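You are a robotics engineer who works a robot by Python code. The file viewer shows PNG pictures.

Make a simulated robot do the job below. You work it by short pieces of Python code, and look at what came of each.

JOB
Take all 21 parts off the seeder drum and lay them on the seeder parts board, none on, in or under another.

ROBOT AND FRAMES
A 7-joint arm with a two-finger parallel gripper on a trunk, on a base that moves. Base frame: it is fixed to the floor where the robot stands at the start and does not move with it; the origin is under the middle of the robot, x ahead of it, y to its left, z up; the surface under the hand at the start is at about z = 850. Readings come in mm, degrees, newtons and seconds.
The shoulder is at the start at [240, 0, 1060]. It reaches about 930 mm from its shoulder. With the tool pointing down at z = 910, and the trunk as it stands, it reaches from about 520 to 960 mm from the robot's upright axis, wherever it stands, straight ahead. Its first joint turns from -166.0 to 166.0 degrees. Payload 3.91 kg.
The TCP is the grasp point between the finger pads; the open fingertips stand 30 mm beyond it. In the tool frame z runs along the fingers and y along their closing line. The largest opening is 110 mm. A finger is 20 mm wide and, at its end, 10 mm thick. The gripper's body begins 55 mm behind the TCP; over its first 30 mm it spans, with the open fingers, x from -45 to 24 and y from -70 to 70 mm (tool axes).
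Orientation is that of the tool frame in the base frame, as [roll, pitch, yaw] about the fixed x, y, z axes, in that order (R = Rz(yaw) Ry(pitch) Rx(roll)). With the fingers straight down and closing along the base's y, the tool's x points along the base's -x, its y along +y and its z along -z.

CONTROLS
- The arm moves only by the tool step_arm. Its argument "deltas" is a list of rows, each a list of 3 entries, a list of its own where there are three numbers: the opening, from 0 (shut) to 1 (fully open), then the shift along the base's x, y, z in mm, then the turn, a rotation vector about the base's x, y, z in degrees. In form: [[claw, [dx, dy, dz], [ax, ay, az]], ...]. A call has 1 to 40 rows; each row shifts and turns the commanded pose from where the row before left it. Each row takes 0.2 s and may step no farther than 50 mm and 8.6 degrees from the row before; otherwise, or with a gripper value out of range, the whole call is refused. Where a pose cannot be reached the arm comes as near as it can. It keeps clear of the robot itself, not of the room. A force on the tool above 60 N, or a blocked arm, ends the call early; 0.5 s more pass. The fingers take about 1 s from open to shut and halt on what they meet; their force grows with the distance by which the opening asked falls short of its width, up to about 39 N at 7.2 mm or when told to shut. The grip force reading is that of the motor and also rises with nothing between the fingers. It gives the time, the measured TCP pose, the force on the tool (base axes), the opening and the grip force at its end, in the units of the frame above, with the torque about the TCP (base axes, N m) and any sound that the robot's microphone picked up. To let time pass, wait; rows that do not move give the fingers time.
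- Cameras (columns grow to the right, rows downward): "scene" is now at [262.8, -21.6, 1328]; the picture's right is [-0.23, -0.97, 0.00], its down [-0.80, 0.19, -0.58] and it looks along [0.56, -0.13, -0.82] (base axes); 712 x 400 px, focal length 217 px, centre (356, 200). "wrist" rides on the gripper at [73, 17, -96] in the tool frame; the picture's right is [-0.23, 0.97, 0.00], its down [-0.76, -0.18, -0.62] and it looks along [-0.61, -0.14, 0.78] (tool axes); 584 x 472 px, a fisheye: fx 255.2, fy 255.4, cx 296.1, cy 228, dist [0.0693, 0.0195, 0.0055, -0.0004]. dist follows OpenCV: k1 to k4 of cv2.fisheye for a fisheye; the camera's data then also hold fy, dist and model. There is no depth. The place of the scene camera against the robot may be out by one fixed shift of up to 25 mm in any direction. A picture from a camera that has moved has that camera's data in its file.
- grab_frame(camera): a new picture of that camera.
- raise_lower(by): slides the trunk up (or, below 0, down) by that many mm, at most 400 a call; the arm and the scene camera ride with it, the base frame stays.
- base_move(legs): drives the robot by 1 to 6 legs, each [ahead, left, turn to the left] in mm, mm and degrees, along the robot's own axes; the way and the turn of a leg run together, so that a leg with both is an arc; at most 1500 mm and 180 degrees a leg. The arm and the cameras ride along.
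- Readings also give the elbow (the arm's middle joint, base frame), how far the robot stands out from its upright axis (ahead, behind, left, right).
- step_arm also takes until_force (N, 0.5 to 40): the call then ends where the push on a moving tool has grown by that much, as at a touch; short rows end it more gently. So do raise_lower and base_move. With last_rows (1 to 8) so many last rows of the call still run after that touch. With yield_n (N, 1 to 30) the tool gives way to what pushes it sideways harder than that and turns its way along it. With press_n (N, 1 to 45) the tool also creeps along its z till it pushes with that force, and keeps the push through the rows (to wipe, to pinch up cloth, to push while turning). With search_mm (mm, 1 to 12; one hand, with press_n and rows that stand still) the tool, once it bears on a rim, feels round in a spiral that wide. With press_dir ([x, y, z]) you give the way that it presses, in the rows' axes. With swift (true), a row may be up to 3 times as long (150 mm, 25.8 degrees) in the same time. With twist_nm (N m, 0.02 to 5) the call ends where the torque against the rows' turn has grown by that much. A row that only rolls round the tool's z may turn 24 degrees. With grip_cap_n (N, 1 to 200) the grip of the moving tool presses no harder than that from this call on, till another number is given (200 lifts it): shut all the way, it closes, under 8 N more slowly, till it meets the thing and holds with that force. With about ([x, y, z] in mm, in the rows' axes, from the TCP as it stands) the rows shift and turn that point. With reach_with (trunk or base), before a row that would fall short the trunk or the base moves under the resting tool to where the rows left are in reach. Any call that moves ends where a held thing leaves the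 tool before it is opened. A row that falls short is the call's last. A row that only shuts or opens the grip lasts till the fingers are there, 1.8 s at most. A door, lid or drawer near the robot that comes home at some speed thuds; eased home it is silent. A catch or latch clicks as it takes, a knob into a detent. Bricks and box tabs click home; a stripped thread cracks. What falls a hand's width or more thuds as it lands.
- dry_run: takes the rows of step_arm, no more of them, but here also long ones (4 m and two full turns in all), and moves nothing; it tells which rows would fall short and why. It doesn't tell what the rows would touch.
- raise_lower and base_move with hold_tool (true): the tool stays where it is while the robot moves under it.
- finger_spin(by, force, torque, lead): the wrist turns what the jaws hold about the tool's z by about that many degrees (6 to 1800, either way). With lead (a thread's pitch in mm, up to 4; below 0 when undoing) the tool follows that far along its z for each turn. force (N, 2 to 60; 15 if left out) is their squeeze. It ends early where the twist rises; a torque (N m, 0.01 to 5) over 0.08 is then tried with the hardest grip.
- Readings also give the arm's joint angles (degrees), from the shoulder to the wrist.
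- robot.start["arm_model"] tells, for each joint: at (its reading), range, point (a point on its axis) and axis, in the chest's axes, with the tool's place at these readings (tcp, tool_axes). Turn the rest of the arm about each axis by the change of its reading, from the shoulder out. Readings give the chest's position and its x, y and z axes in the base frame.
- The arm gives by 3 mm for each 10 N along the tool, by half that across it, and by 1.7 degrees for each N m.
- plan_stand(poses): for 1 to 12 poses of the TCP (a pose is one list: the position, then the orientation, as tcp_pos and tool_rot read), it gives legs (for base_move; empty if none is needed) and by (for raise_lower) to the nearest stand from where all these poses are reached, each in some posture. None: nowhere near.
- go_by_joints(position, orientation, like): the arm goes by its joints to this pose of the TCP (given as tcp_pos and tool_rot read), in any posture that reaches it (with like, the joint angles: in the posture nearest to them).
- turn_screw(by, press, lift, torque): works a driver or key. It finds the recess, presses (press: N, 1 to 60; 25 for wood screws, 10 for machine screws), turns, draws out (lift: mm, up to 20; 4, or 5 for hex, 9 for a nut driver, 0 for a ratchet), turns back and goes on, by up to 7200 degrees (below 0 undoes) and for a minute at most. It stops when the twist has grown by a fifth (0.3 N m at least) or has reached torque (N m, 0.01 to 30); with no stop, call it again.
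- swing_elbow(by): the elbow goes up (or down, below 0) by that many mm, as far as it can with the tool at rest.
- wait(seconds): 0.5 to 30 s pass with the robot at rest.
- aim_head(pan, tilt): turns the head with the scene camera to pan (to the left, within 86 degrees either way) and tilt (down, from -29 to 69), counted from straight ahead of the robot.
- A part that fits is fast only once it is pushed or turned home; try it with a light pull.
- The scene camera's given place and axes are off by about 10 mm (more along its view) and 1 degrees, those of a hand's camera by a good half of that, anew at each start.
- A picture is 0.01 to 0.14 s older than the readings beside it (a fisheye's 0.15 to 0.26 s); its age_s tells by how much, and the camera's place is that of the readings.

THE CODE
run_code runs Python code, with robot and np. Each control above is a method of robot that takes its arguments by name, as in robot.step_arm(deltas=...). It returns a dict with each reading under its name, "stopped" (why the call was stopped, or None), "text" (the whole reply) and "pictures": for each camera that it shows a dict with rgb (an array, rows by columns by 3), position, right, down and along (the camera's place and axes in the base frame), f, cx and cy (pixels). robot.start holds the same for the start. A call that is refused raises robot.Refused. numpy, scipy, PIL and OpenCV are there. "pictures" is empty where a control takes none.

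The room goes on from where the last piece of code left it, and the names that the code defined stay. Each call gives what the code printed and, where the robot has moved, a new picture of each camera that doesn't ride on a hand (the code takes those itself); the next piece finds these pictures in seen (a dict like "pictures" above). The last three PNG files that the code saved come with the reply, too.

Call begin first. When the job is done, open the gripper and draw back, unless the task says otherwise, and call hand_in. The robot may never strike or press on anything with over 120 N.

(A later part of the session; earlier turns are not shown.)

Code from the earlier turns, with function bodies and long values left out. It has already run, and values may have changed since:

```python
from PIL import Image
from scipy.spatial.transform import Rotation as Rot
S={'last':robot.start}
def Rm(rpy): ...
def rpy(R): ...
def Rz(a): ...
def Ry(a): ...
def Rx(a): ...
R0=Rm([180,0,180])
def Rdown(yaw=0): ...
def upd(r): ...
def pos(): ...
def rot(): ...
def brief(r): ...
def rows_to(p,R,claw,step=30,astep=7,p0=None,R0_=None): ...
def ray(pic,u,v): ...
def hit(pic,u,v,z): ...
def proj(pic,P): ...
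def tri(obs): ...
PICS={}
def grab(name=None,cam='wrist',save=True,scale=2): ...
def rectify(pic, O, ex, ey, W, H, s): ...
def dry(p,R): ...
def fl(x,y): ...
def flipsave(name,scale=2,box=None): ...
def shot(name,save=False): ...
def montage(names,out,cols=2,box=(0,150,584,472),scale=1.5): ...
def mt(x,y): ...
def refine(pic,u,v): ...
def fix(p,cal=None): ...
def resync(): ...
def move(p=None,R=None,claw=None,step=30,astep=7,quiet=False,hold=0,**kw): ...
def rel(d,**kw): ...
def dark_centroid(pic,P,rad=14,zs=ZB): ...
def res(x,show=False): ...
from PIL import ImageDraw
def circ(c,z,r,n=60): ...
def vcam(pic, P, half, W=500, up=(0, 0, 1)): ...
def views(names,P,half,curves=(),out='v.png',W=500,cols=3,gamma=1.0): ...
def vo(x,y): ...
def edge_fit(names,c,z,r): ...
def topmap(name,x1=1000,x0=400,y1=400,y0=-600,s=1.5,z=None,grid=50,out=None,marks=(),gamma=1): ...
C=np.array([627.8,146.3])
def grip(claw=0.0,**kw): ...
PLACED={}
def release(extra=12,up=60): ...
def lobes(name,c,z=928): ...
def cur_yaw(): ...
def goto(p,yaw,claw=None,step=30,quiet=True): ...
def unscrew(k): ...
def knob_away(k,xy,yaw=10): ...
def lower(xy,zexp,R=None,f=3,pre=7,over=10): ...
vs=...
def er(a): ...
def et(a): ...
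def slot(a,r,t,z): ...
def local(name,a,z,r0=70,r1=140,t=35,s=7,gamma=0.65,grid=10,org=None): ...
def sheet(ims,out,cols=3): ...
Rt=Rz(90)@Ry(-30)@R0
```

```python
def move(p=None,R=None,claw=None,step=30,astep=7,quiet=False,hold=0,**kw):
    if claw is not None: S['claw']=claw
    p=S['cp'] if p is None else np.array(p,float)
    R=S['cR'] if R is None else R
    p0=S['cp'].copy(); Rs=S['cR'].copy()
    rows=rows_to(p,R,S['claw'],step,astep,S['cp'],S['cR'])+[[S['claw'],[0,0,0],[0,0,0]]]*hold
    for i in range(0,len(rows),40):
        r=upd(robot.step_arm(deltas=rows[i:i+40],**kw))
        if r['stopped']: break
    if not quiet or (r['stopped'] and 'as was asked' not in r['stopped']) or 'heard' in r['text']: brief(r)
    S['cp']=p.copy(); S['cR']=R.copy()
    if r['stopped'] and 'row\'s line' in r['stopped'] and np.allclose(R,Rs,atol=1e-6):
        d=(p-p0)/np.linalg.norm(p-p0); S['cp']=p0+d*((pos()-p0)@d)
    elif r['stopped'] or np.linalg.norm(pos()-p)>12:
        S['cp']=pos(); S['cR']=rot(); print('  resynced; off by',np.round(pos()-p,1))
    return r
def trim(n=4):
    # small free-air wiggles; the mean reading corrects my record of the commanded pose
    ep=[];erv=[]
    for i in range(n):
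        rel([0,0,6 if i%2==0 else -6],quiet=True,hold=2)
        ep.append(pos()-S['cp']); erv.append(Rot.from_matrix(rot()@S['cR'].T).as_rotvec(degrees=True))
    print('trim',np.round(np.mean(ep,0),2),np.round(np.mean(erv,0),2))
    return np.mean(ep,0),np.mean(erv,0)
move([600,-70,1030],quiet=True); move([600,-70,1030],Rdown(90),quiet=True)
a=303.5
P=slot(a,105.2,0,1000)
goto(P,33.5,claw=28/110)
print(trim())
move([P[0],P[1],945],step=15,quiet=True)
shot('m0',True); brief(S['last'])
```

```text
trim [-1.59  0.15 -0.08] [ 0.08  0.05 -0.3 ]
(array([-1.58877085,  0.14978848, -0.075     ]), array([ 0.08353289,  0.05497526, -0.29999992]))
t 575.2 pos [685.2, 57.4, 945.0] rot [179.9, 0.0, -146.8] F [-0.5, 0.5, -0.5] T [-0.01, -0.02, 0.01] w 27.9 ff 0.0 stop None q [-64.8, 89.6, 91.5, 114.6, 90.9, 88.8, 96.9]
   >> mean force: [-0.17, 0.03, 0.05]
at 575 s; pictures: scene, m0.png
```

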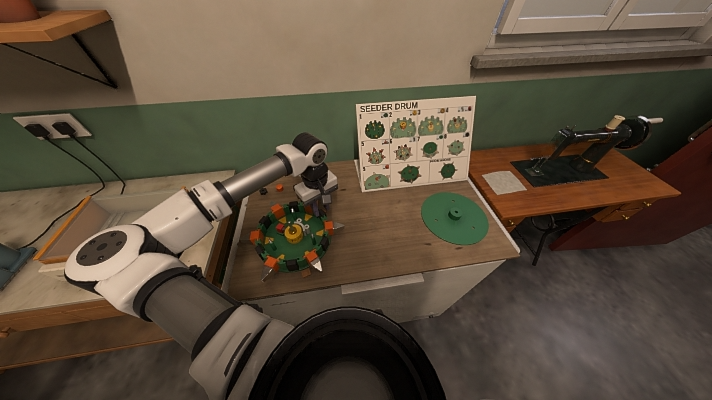

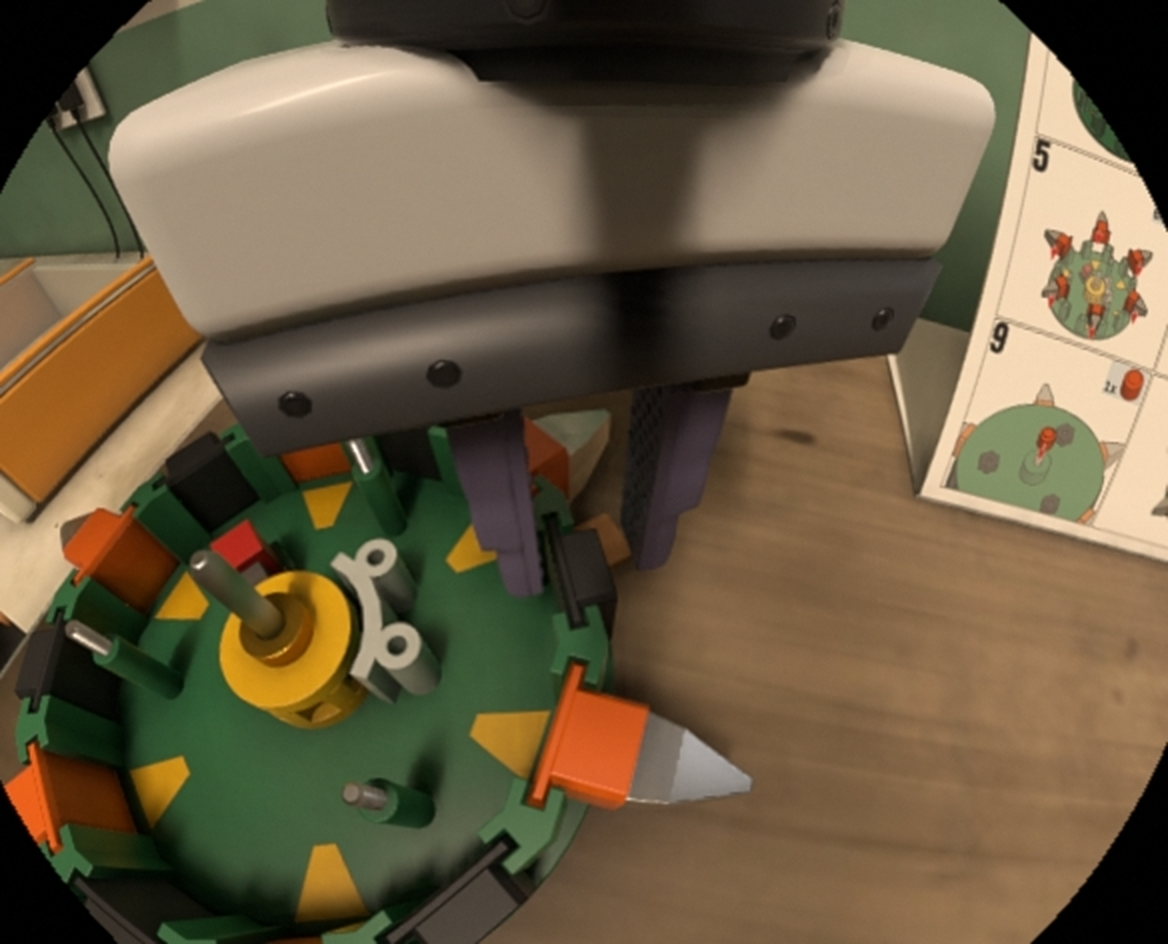

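```python
S['cp']=S['cp']+np.array([-1.3,0,0]); S['cR']=Rz(-0.3)@S['cR']
move([P[0],P[1],943],Rdown(33.5),quiet=True)
r=move([P[0],P[1],918],step=4,until_force=5)
if not r['stopped']:
    grip(0.0); shot('m1',True)
    r=rel([0,0,12],step=1.5,until_force=15)
    shot('m2',True); brief(S['last'])
```

```text
t 577.7 pos [684.6, 58.1, 918.3] rot [-180.0, -0.2, -146.4] F [0.0, -0.1, 0.2] T [0.01, -0.01, 0.0] w 27.9 ff 0.1 stop None q [-64.5, 87.9, 94.4, 114.1, 93.7, 86.8, 96.5]
   >> joints allow a turn about the tool's z of: [70.0, -270.0]
t 579.1 pos [684.4, 58.8, 920.0] rot [179.9, -0.1, -146.4] F [-1.8, 1.5, 2.2] T [0.04, 0.04, 0.02] w 15.2 ff 39.3 stop None q [-64.5, 88.0, 94.4, 114.1, 93.6, 86.9, 96.5]
   >> mean force: [-1.15, 1.4, 1.04]
   >> joints allow a turn about the tool's z of: [70.0, -270.0]
t 581.7 pos [684.3, 58.5, 928.5] rot [179.8, -0.1, -146.3] F [-1.3, 3.1, -1.8] T [0.07, 0.01, -0.05] w 15.2 ff 38.6 stop None q [-64.5, 88.8, 93.4, 114.2, 92.4, 87.6, 96.5]
   >> joints allow a turn about the tool's z of: [70.0, -270.0]
t 582.3 pos [684.2, 58.5, 928.7] rot [179.8, -0.1, -146.3] F [-3.0, 3.0, -1.5] T [0.1, 0.06, -0.02] w 15.2 ff 38.9 stop None q [-64.5, 88.8, 93.4, 114.3, 92.5, 87.6, 96.5]
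   >> mean force: [-2.02, 3.98, -1.77]
at 582 s; pictures: scene, m1.png, m2.png
```

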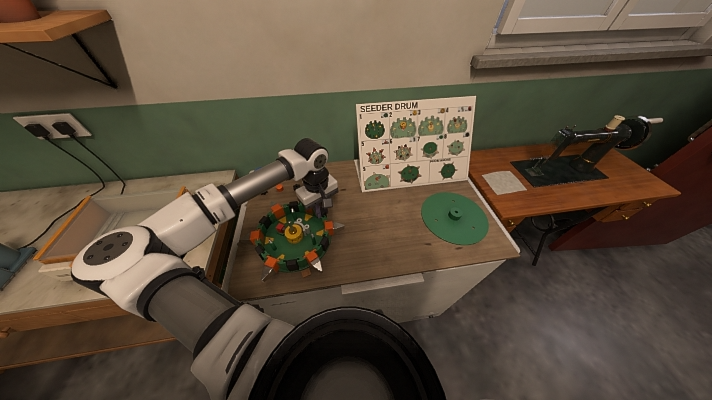

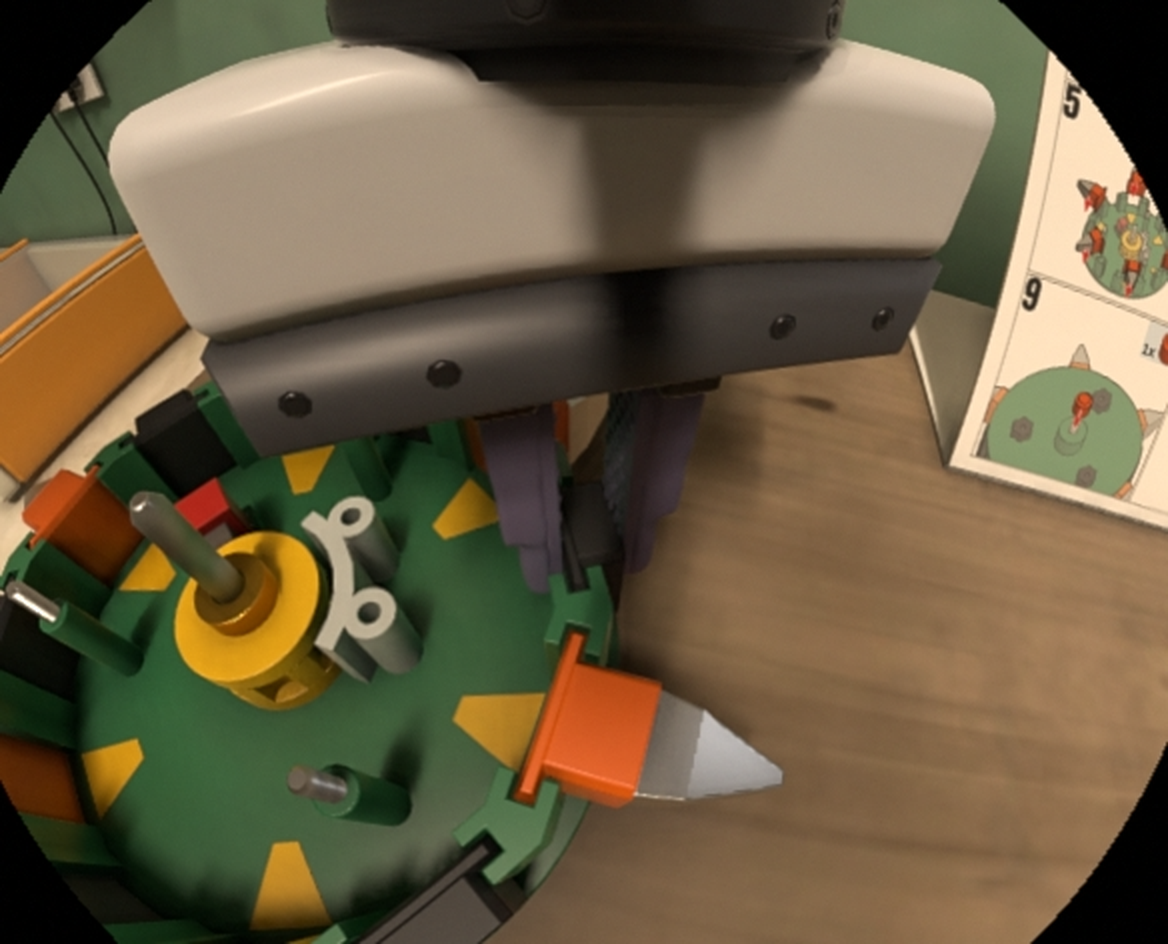

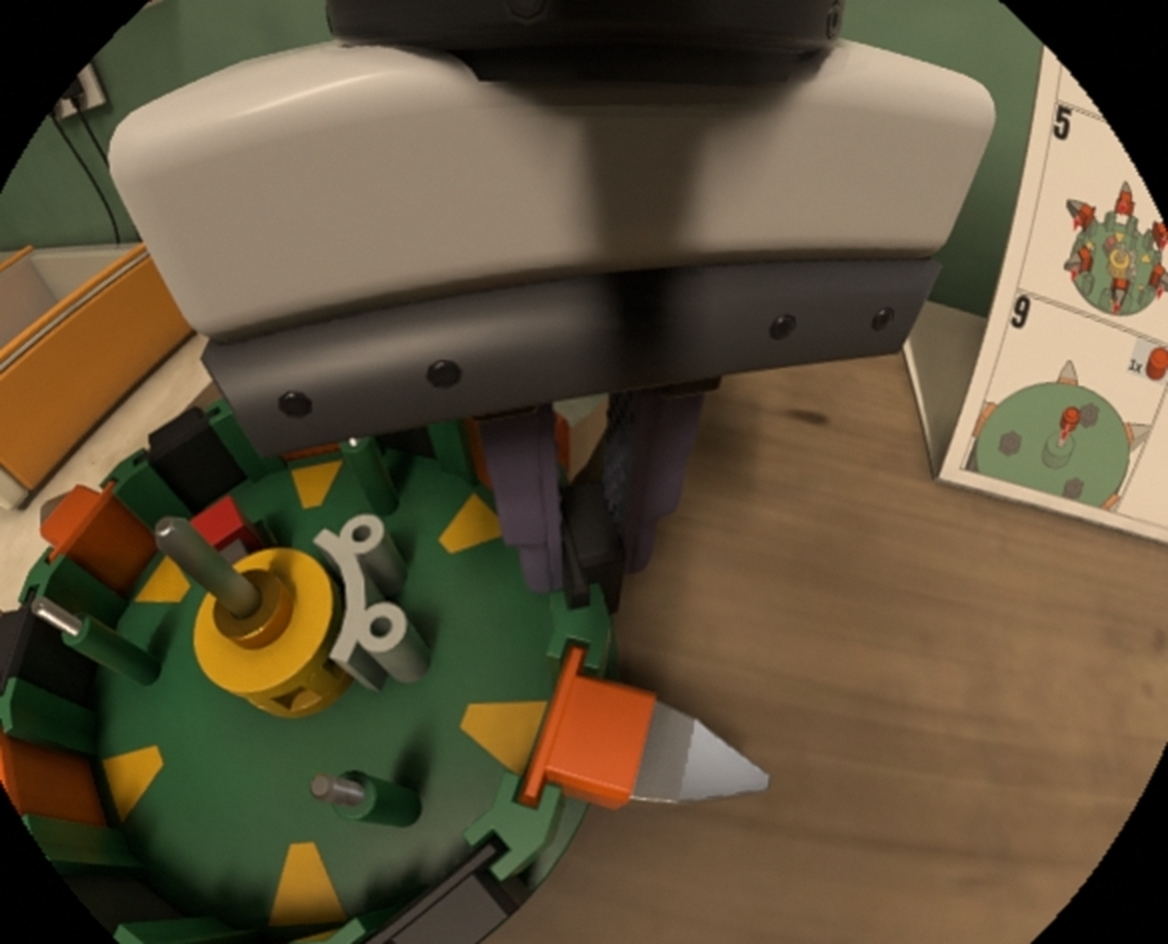

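```python
rel([-0.5,0.9,0],quiet=True)
r=rel([0,0,36],step=3,until_force=12)
if not r['stopped']:
    move([S['cp'][0],S['cp'][1],1020],quiet=True); shot('m3',True)
    goto([595,-255,1000],0)
    r=lower([595,-255],911.5)
    shot('m4',True); brief(S['last'])
```

```text
t 585.6 pos [683.6, 57.4, 966.4] rot [179.9, -0.1, -146.4] F [-0.2, -0.9, -0.2] T [-0.01, -0.02, -0.03] w 15.2 ff 38.8 stop None q [-64.8, 91.5, 89.4, 114.5, 88.3, 89.9, 96.5]
   >> joints allow a turn about the tool's z of: [70.0, -270.0]
lower: expected 911.5 got 910.0 touched
t 594.8 pos [594.8, -255.7, 910.1] rot [-179.9, -0.1, -179.9] F [-0.4, 0.0, 1.2] T [0.0, 0.03, -0.01] w 15.5 ff 39.0 stop None q [-22.3, 89.5, 96.5, 116.4, 93.3, 84.2, 85.6]
   >> mean force: [0.13, -0.14, 0.38]
at 595 s; pictures: scene, m3.png, m4.png
```

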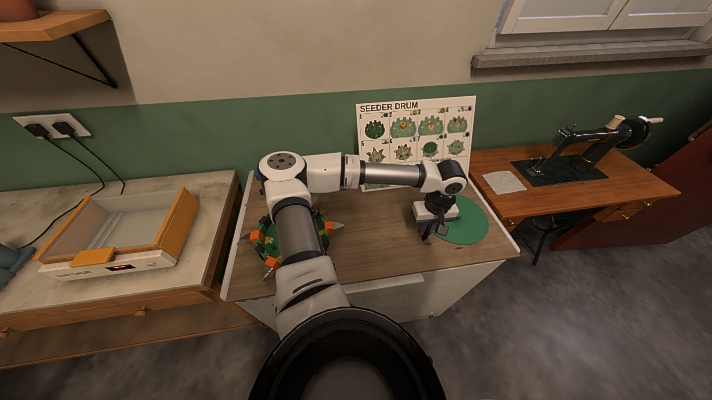

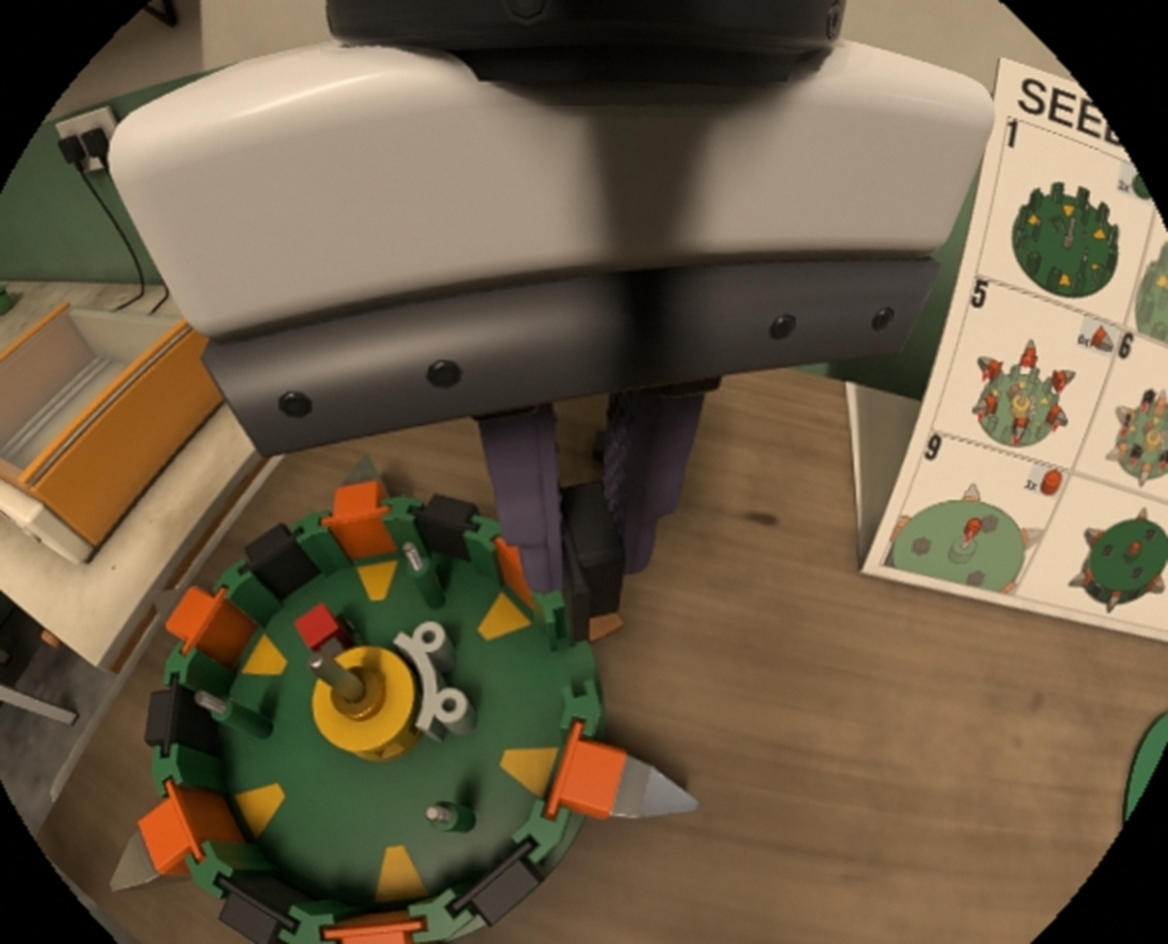

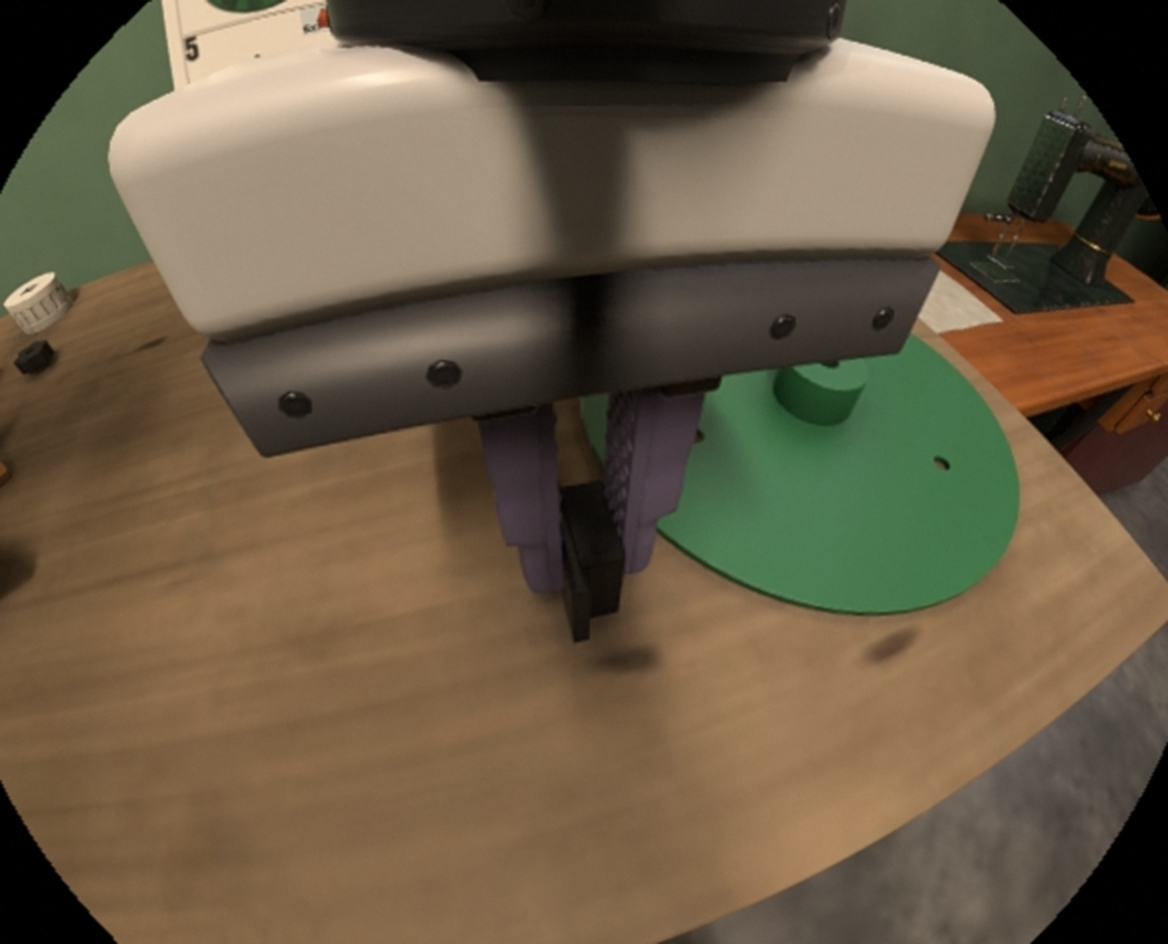

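```python
release(12,100); PLACED['b303']=(595,-255)
shot('m5',True)
```

```text
t 596.0 pos [594.8, -255.7, 910.1] rot [-179.9, -0.1, -179.9] F [0.3, -0.1, 0.1] T [0.02, 0.01, 0.01] w 27.3 ff 0.0 stop None q [-22.3, 89.5, 96.5, 116.4, 93.3, 84.2, 85.6]
   >> mean force: [-0.15, -0.2, -0.01]
   >> joints allow a turn about the tool's z of: [80.0, -260.0]
t 598.2 pos [593.4, -256.8, 1009.8] rot [-179.8, 0.0, -179.9] F [0.5, -0.2, -0.2] T [0.04, -0.01, -0.03] w 27.3 ff 0.0 stop None q [-22.8, 96.8, 85.6, 116.3, 81.9, 90.8, 86.1]
   >> joints allow a turn about the tool's z of: [80.0, -260.0]
at 599 s; pictures: scene, m5.png
```

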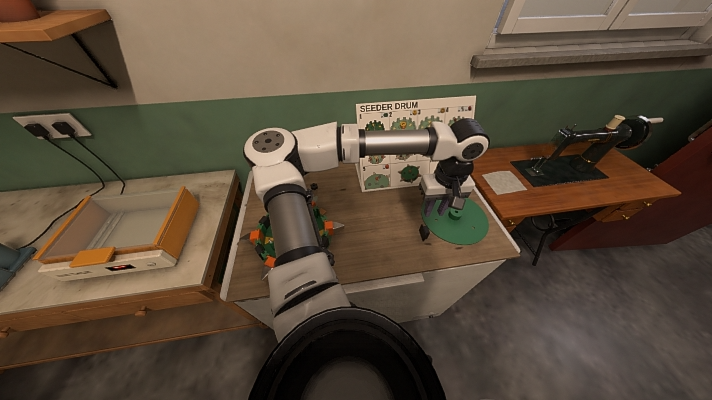

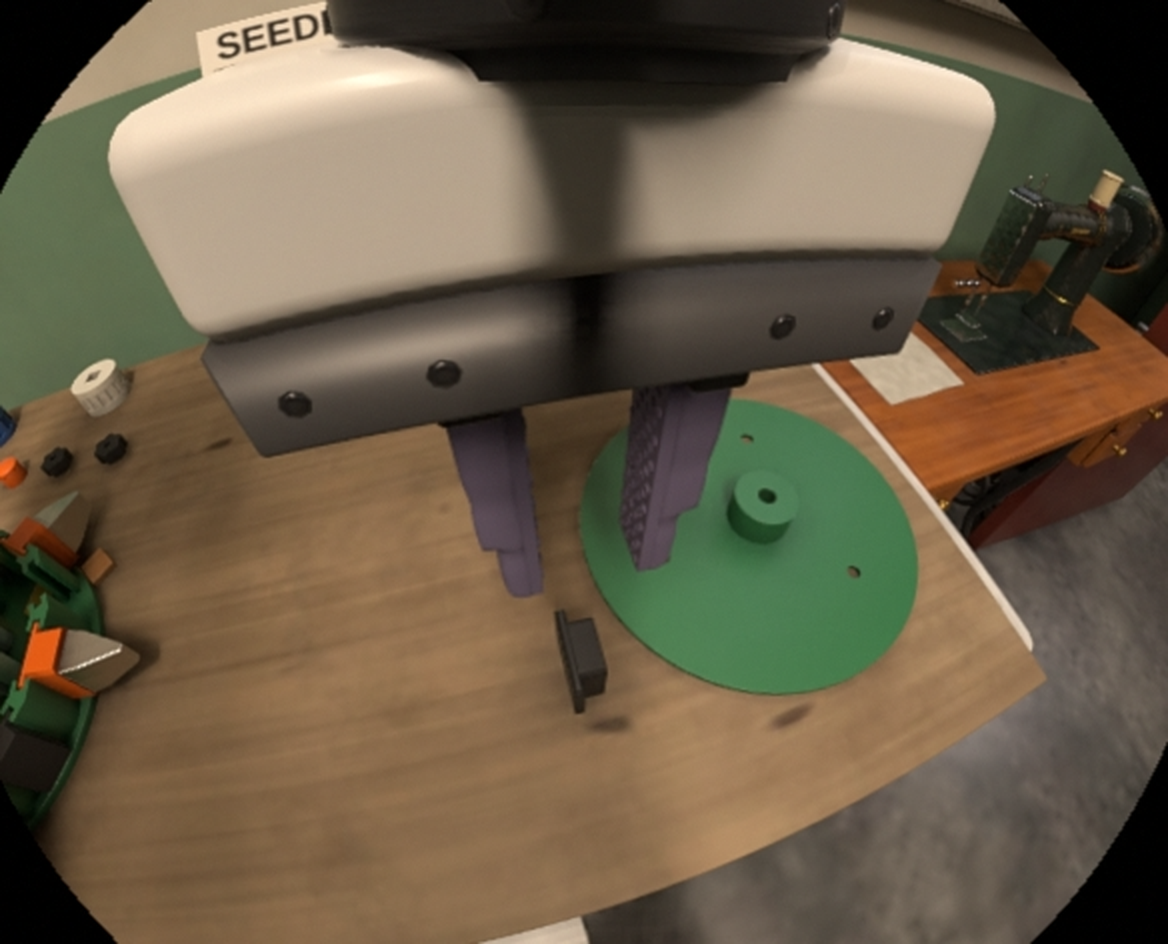

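```python
class Halt(Exception): pass
def need(c,msg):
    if not c: raise Halt(msg)
def at_ok(tol=3.5):
    e=pos()-S['cp']; ang=np.linalg.norm(Rot.from_matrix(rot()@S['cR'].T).as_rotvec(degrees=True))
    need(np.linalg.norm(e)<tol and ang<1.5,'pose off %s %.1f'%(np.round(e,1),ang))
def meanF():
    r=upd(robot.wait(seconds=0.6)); return np.array(r.get('mean force',r['contact_force']))
def ease(maxit=3):
    for i in range(maxit):
        F=meanF(); f=F[:2]
        if np.linalg.norm(f)<1.5: break
        d=np.clip(f*0.2,-1.2,1.2); rel([d[0],d[1],0],quiet=True)
    return F
ZT=1020
def take(P,yaw,opening,wrange,name,zpre=None,lift=46,fmax=15):
    if S['cp'][2]<ZT-15: move([S['cp'][0],S['cp'][1],ZT-10],quiet=True)
    r=goto([P[0],P[1],ZT-10],yaw,claw=opening/110); need(not r['stopped'],'stopped on the way')
    zpre=P[2]+27 if zpre is None else zpre
    move([P[0],P[1],max(zpre,985)],quiet=True)
    move([P[0],P[1],zpre],step=12,quiet=True,hold=2); at_ok()
    r=move(P,step=4,until_force=5,quiet=True); need(not r['stopped'],'touch on descent at %s'%pos())
    S['claw']=0.0
    r=upd(robot.step_arm(deltas=[[0.0,[0,0,0],[0,0,0]]]*4))
    print(name,'grip width',r['width'],'F',r['contact_force'],'z',pos()[2]); zg=P[2]
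    need(wrange[0]<r['width']<wrange[1],'width')
    ease()
    r=rel([0,0,10],step=1.5,until_force=fmax,quiet=True); need(not r['stopped'],'resists')
    F=ease(); print('  F',F)
    r=rel([0,0,lift-10],step=3,until_force=12,quiet=True); need(not r['stopped'],'resists higher up')
    r=move([S['cp'][0],S['cp'][1],ZT],step=15,quiet=True)
    shot(name+'_held'); need(wrange[0]<S['last']['width']<wrange[1],'lost')
def put(name,xy,yaw,zexp,extra=12):
    w=S['last']['width']
    r=goto([xy[0],xy[1],ZT],yaw,step=25); need(not r['stopped'],'stopped in transit')
    need(abs(S['last']['width']-w)<1.5,'width changed')
    move([xy[0],xy[1],max(zexp+22,975)],quiet=True); at_ok(5)
    r=lower(xy,zexp); need(r['stopped'],'no touch')
    need(abs(pos()[2]-zexp)<5,'touch at odd height')
    S['claw']=min(1,(S['last']['width']+extra)/110)
    upd(robot.step_arm(deltas=[[S['claw'],[0,0,0],[0,0,0]]]*3))
    rel([0,0,30],step=6,quiet=True); move([xy[0],xy[1],ZT-10],quiet=True)
    PLACED[name]=tuple(xy); shot(name+'_put')
def blank(a,xy):
    nm='b%d'%a
    take(slot(a,104.8,0,918),(a-90)%180,28,(13,18),nm); put(nm,xy,0,910)
    return [nm+'_held',nm+'_put']
L=blank(243.5,(595,-205))+blank(183.5,(595,-155))
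montage(L,'m1.png')
```

```text
b243 grip width 15.1 F [0.7, -0.4, -1.0] z 919.1
  F [ 0.42 -0.01 -0.14]
lower: expected 910 got 910.8 touched
b183 grip width 15.2 F [1.4, -0.6, 0.9] z 917.3
  F [ 0.26 -0.14 -0.15]
lower: expected 910 got 910.3 touched
at 659 s; pictures: scene, m1.png
```

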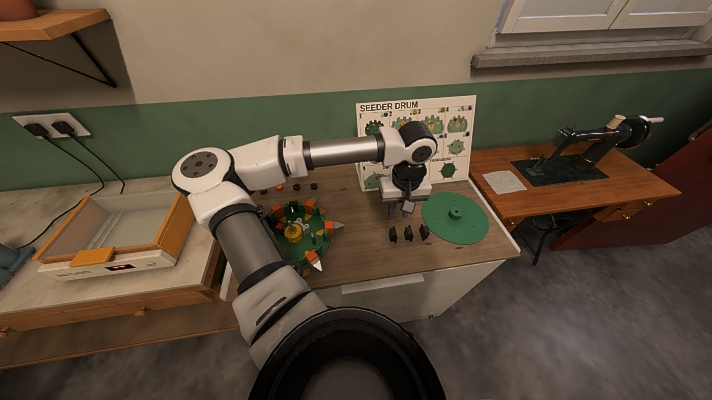

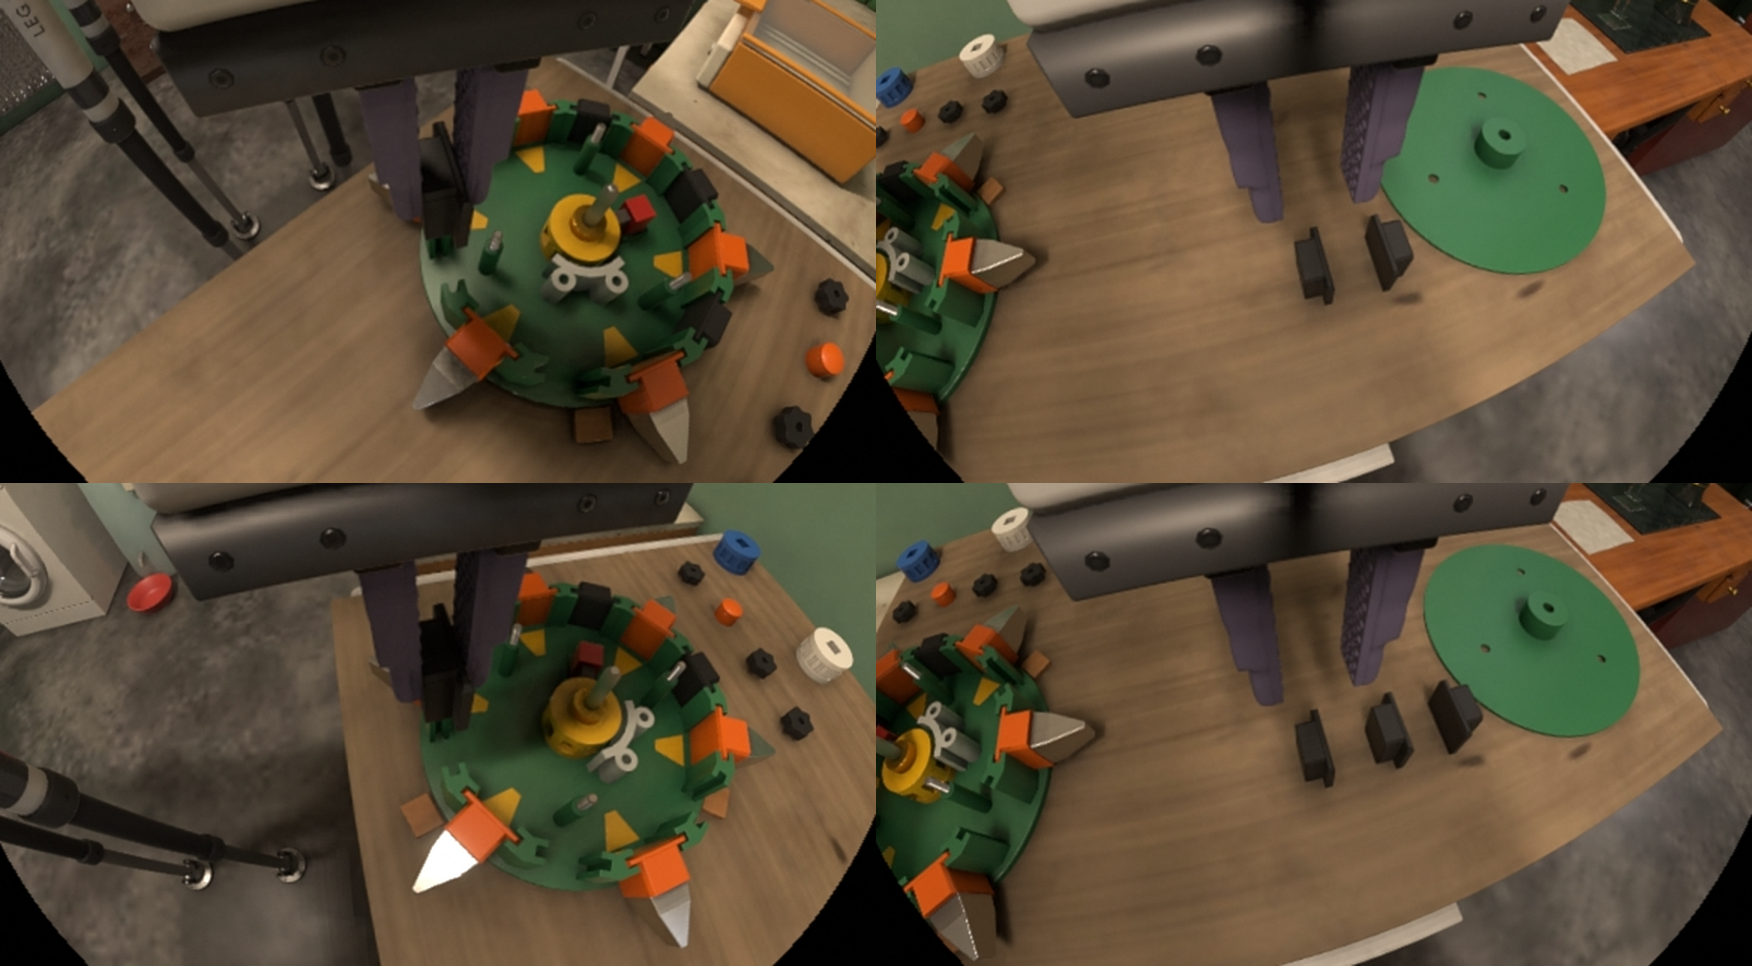

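```python
L=blank(123.5,(595,-105))+blank(63.5,(540,-255))+blank(3.5,(538,-205))
montage(L,'m1.png')
```

```text
b123 grip width 15.4 F [0.8, -1.0, 1.0] z 916.0
  F [-0.13  0.06 -0.26]
lower: expected 910 got 908.6 touched
b63 grip width 15.3 F [-0.8, -3.0, -0.1] z 917.6
  F [-0.54 -0.09 -0.03]
lower: expected 910 got 910.2 touched
b3 grip width 15.3 F [-3.1, -0.3, 0.4] z 916.9
  F [-0.17 -0.16  0.06]
lower: expected 910 got 908.3 touched
at 751 s; pictures: scene, m1.png
```

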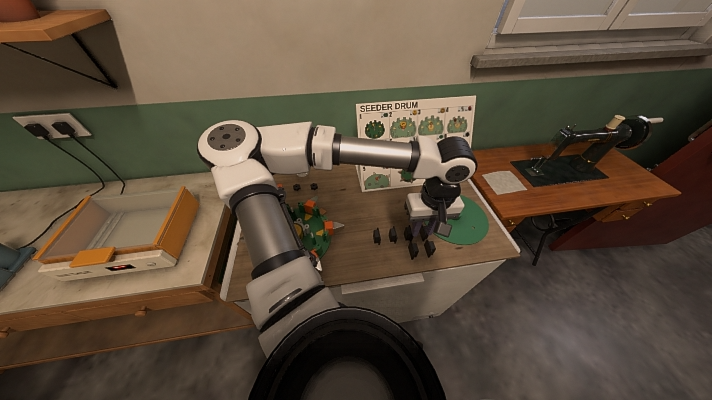

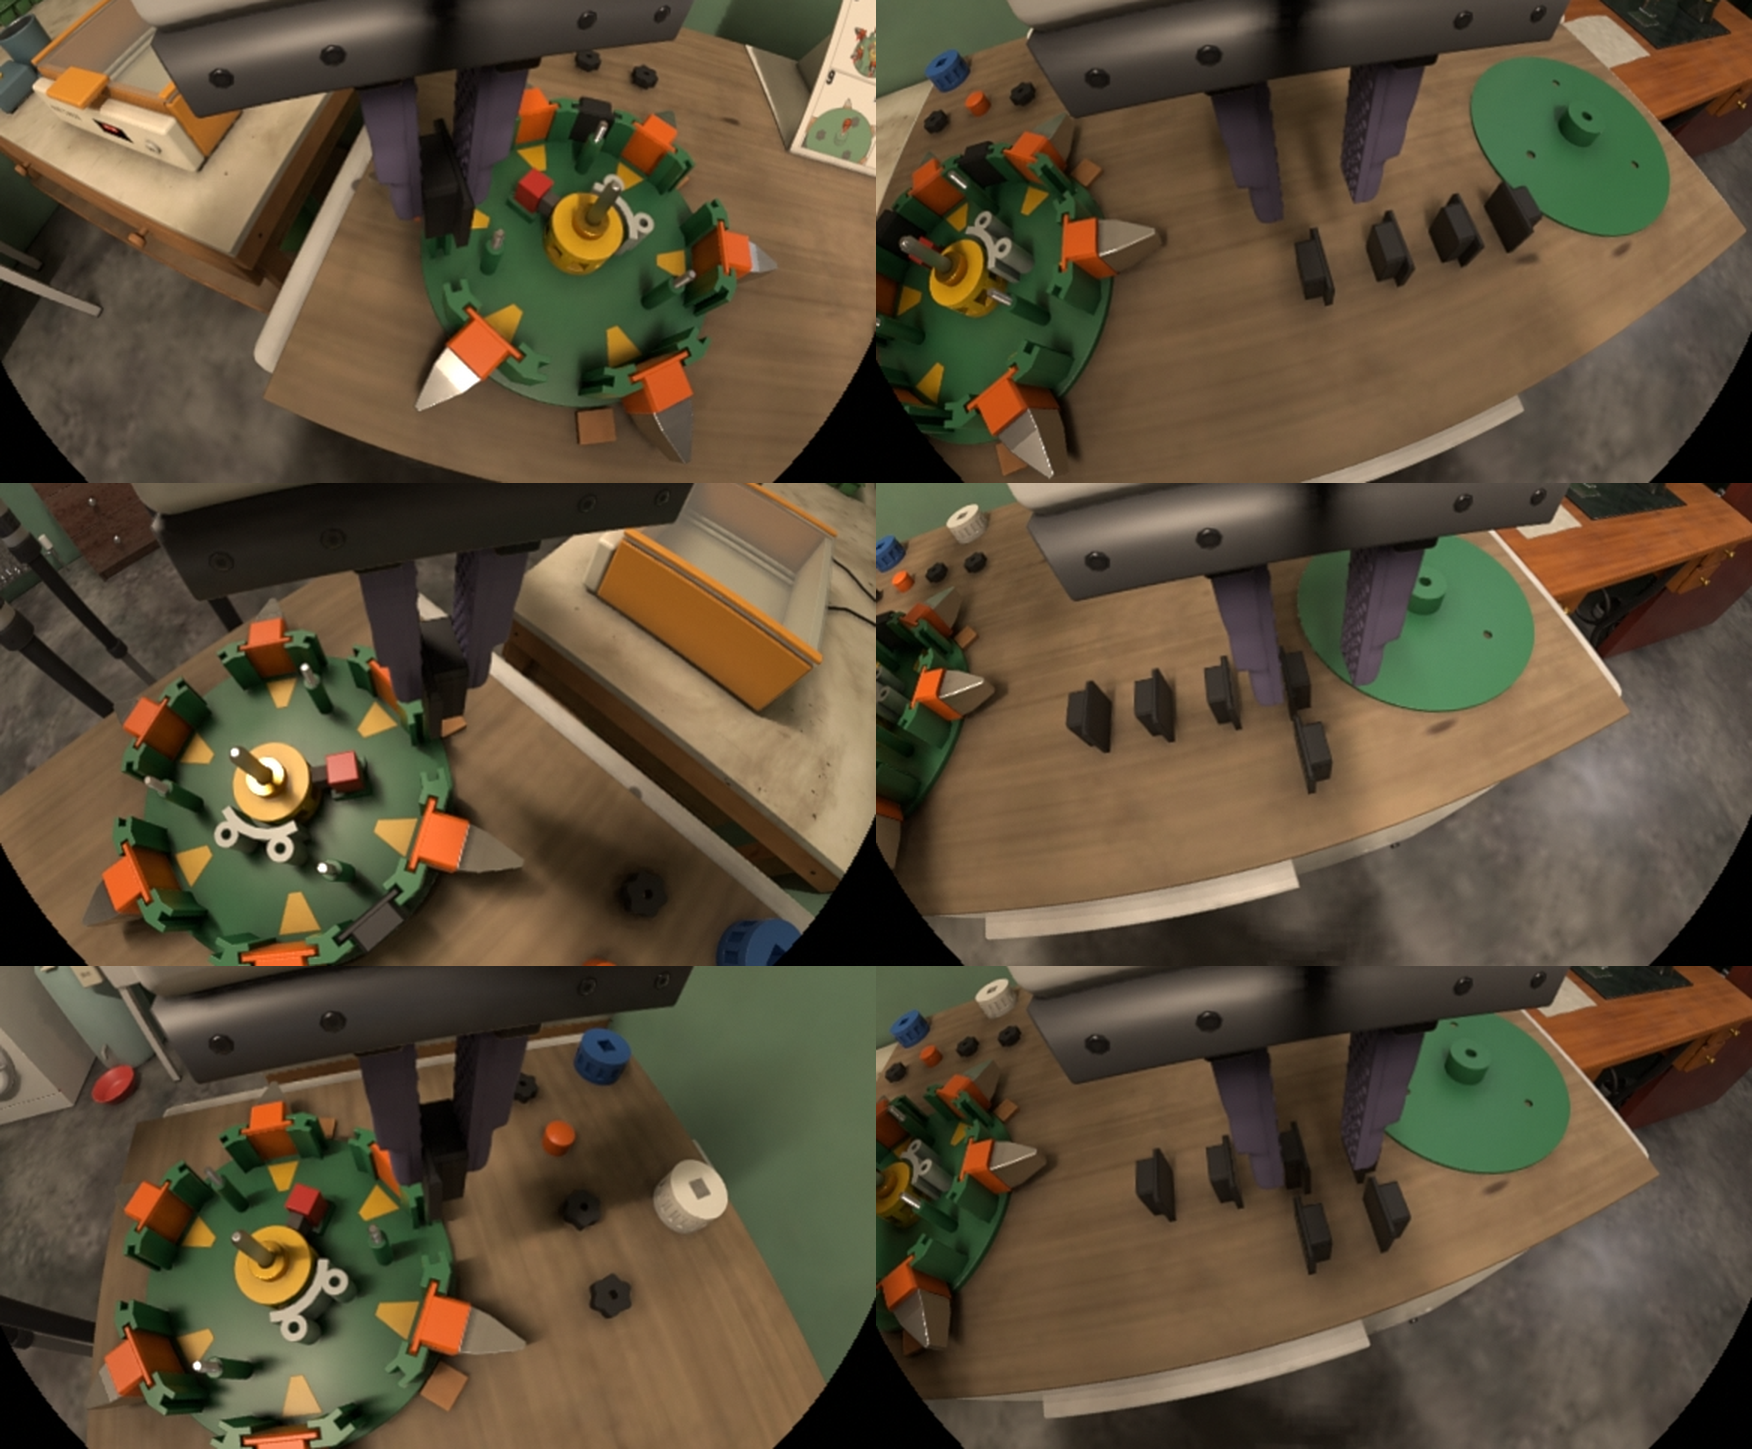

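```python
print('sheet top left',tri([(PICS['h3'],*fl(92,70)),(PICS['m3'],*fl(1001,58)),(PICS['g4'],*fl(963,38))]))
a=273.5
take(slot(a,119,0,918),a%180,41,(24,30),'p273')
flipsave('p273_held')
```

```text
sheet top left (array([ 945.97655663,  -75.0564399 , 1126.77819434]), [0.3, 1.0, 0.7])
p273 grip width 26.6 F [1.3, -0.2, 0.4] z 917.5
  F [ 0.22 -0.14 -0.29]
at 767 s; pictures: scene, p273_held.png
```

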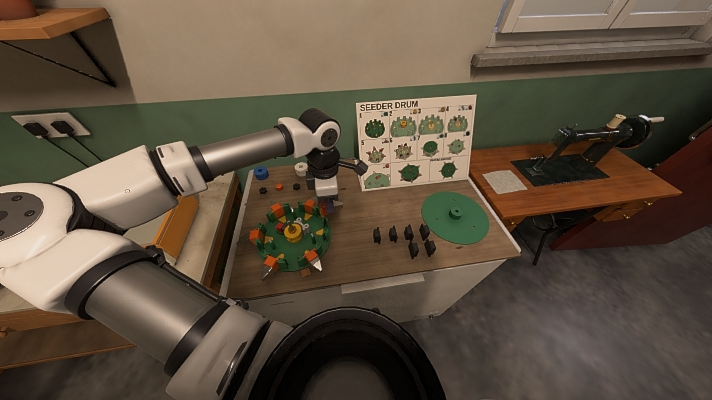

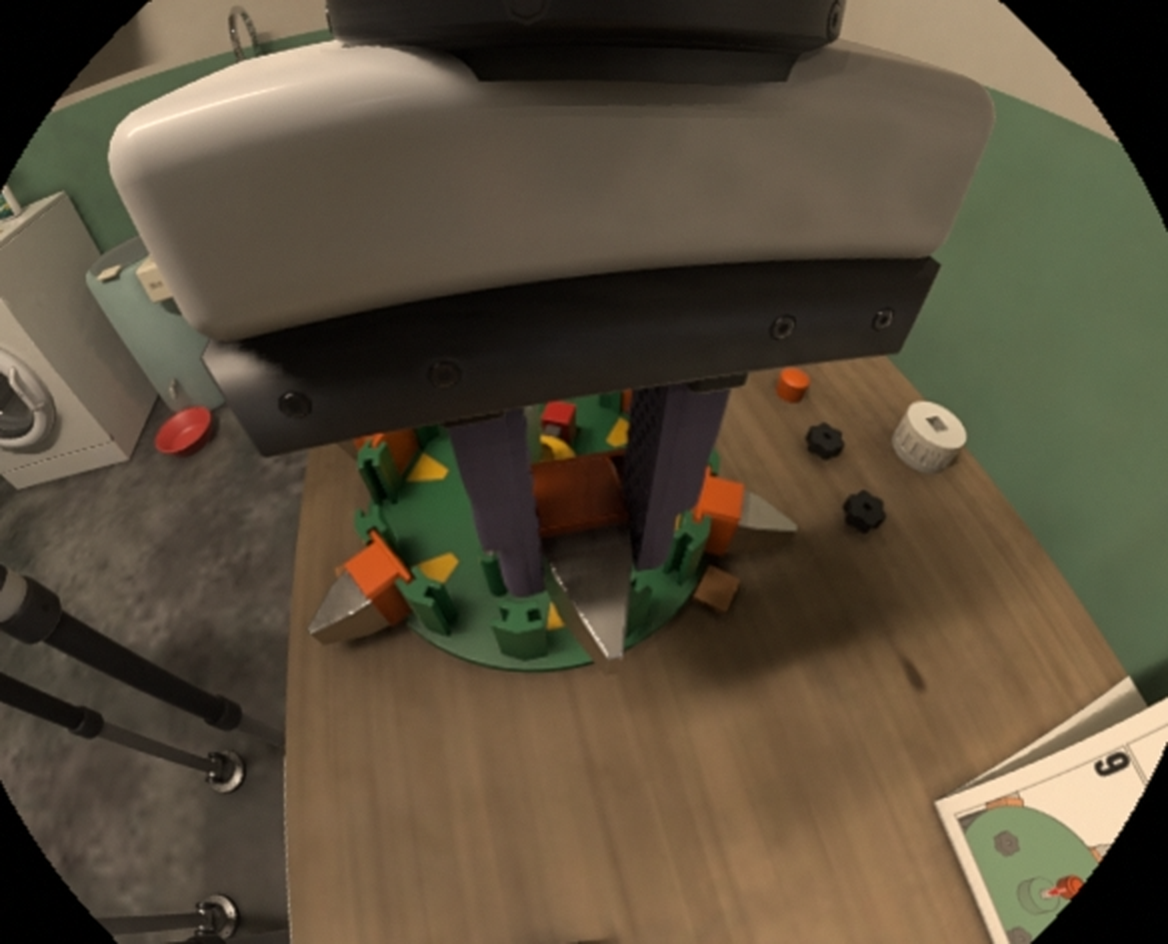

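```python
put('p273',(755,-225),0,910); flipsave('p273_put')
```

```text
lower: expected 910 got 910.8 touched
at 780 s; pictures: scene, p273_put.png
```

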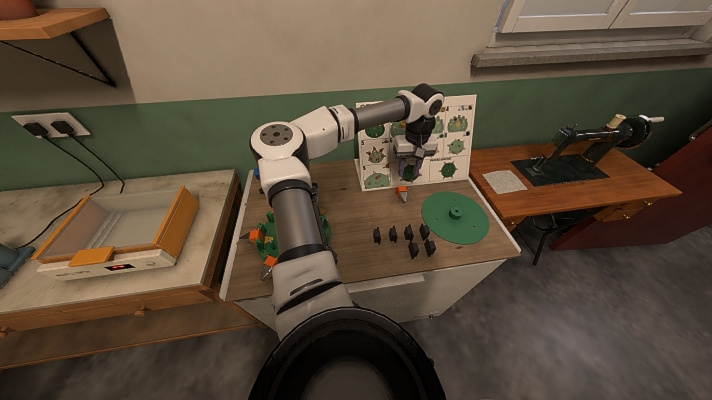

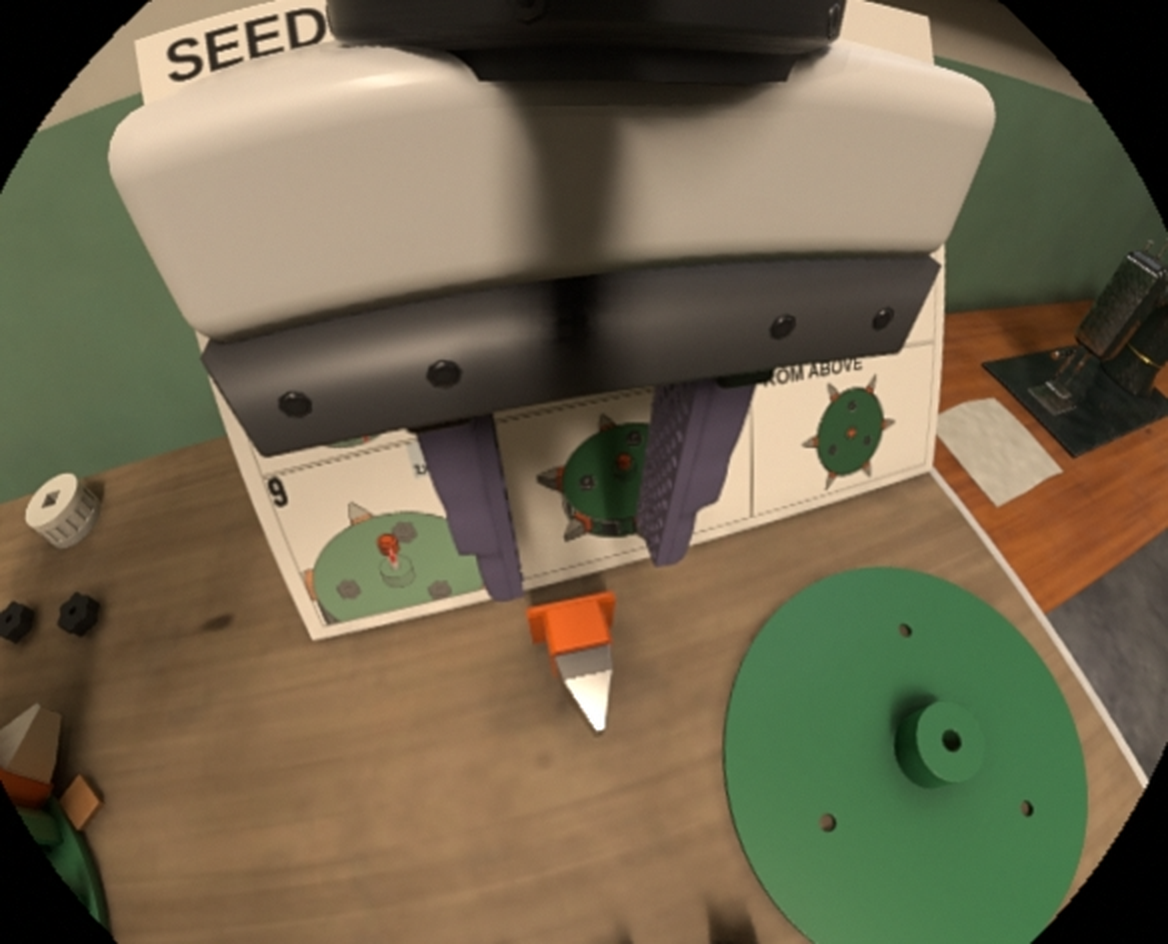

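```python
def beak(a,xy):
    nm='p%d'%a
    take(slot(a,119,0,918),a%180,41,(24,30),nm); put(nm,xy,0,910)
    return [nm+'_held',nm+'_put']
L=beak(213.5,(753,-155))+beak(333.5,(751,-85))
montage(L,'m1.png')
```

```text
p213 grip width 26.7 F [0.6, -0.7, 1.7] z 917.8
  F [ 0.23 -0.13 -0.7 ]
lower: expected 910 got 909.4 touched
p333 grip width 26.7 F [-0.4, -0.5, -1.3] z 917.7
  F [ 0.25  0.04 -0.42]
lower: expected 910 got 910.3 touched
at 841 s; pictures: scene, m1.png
```

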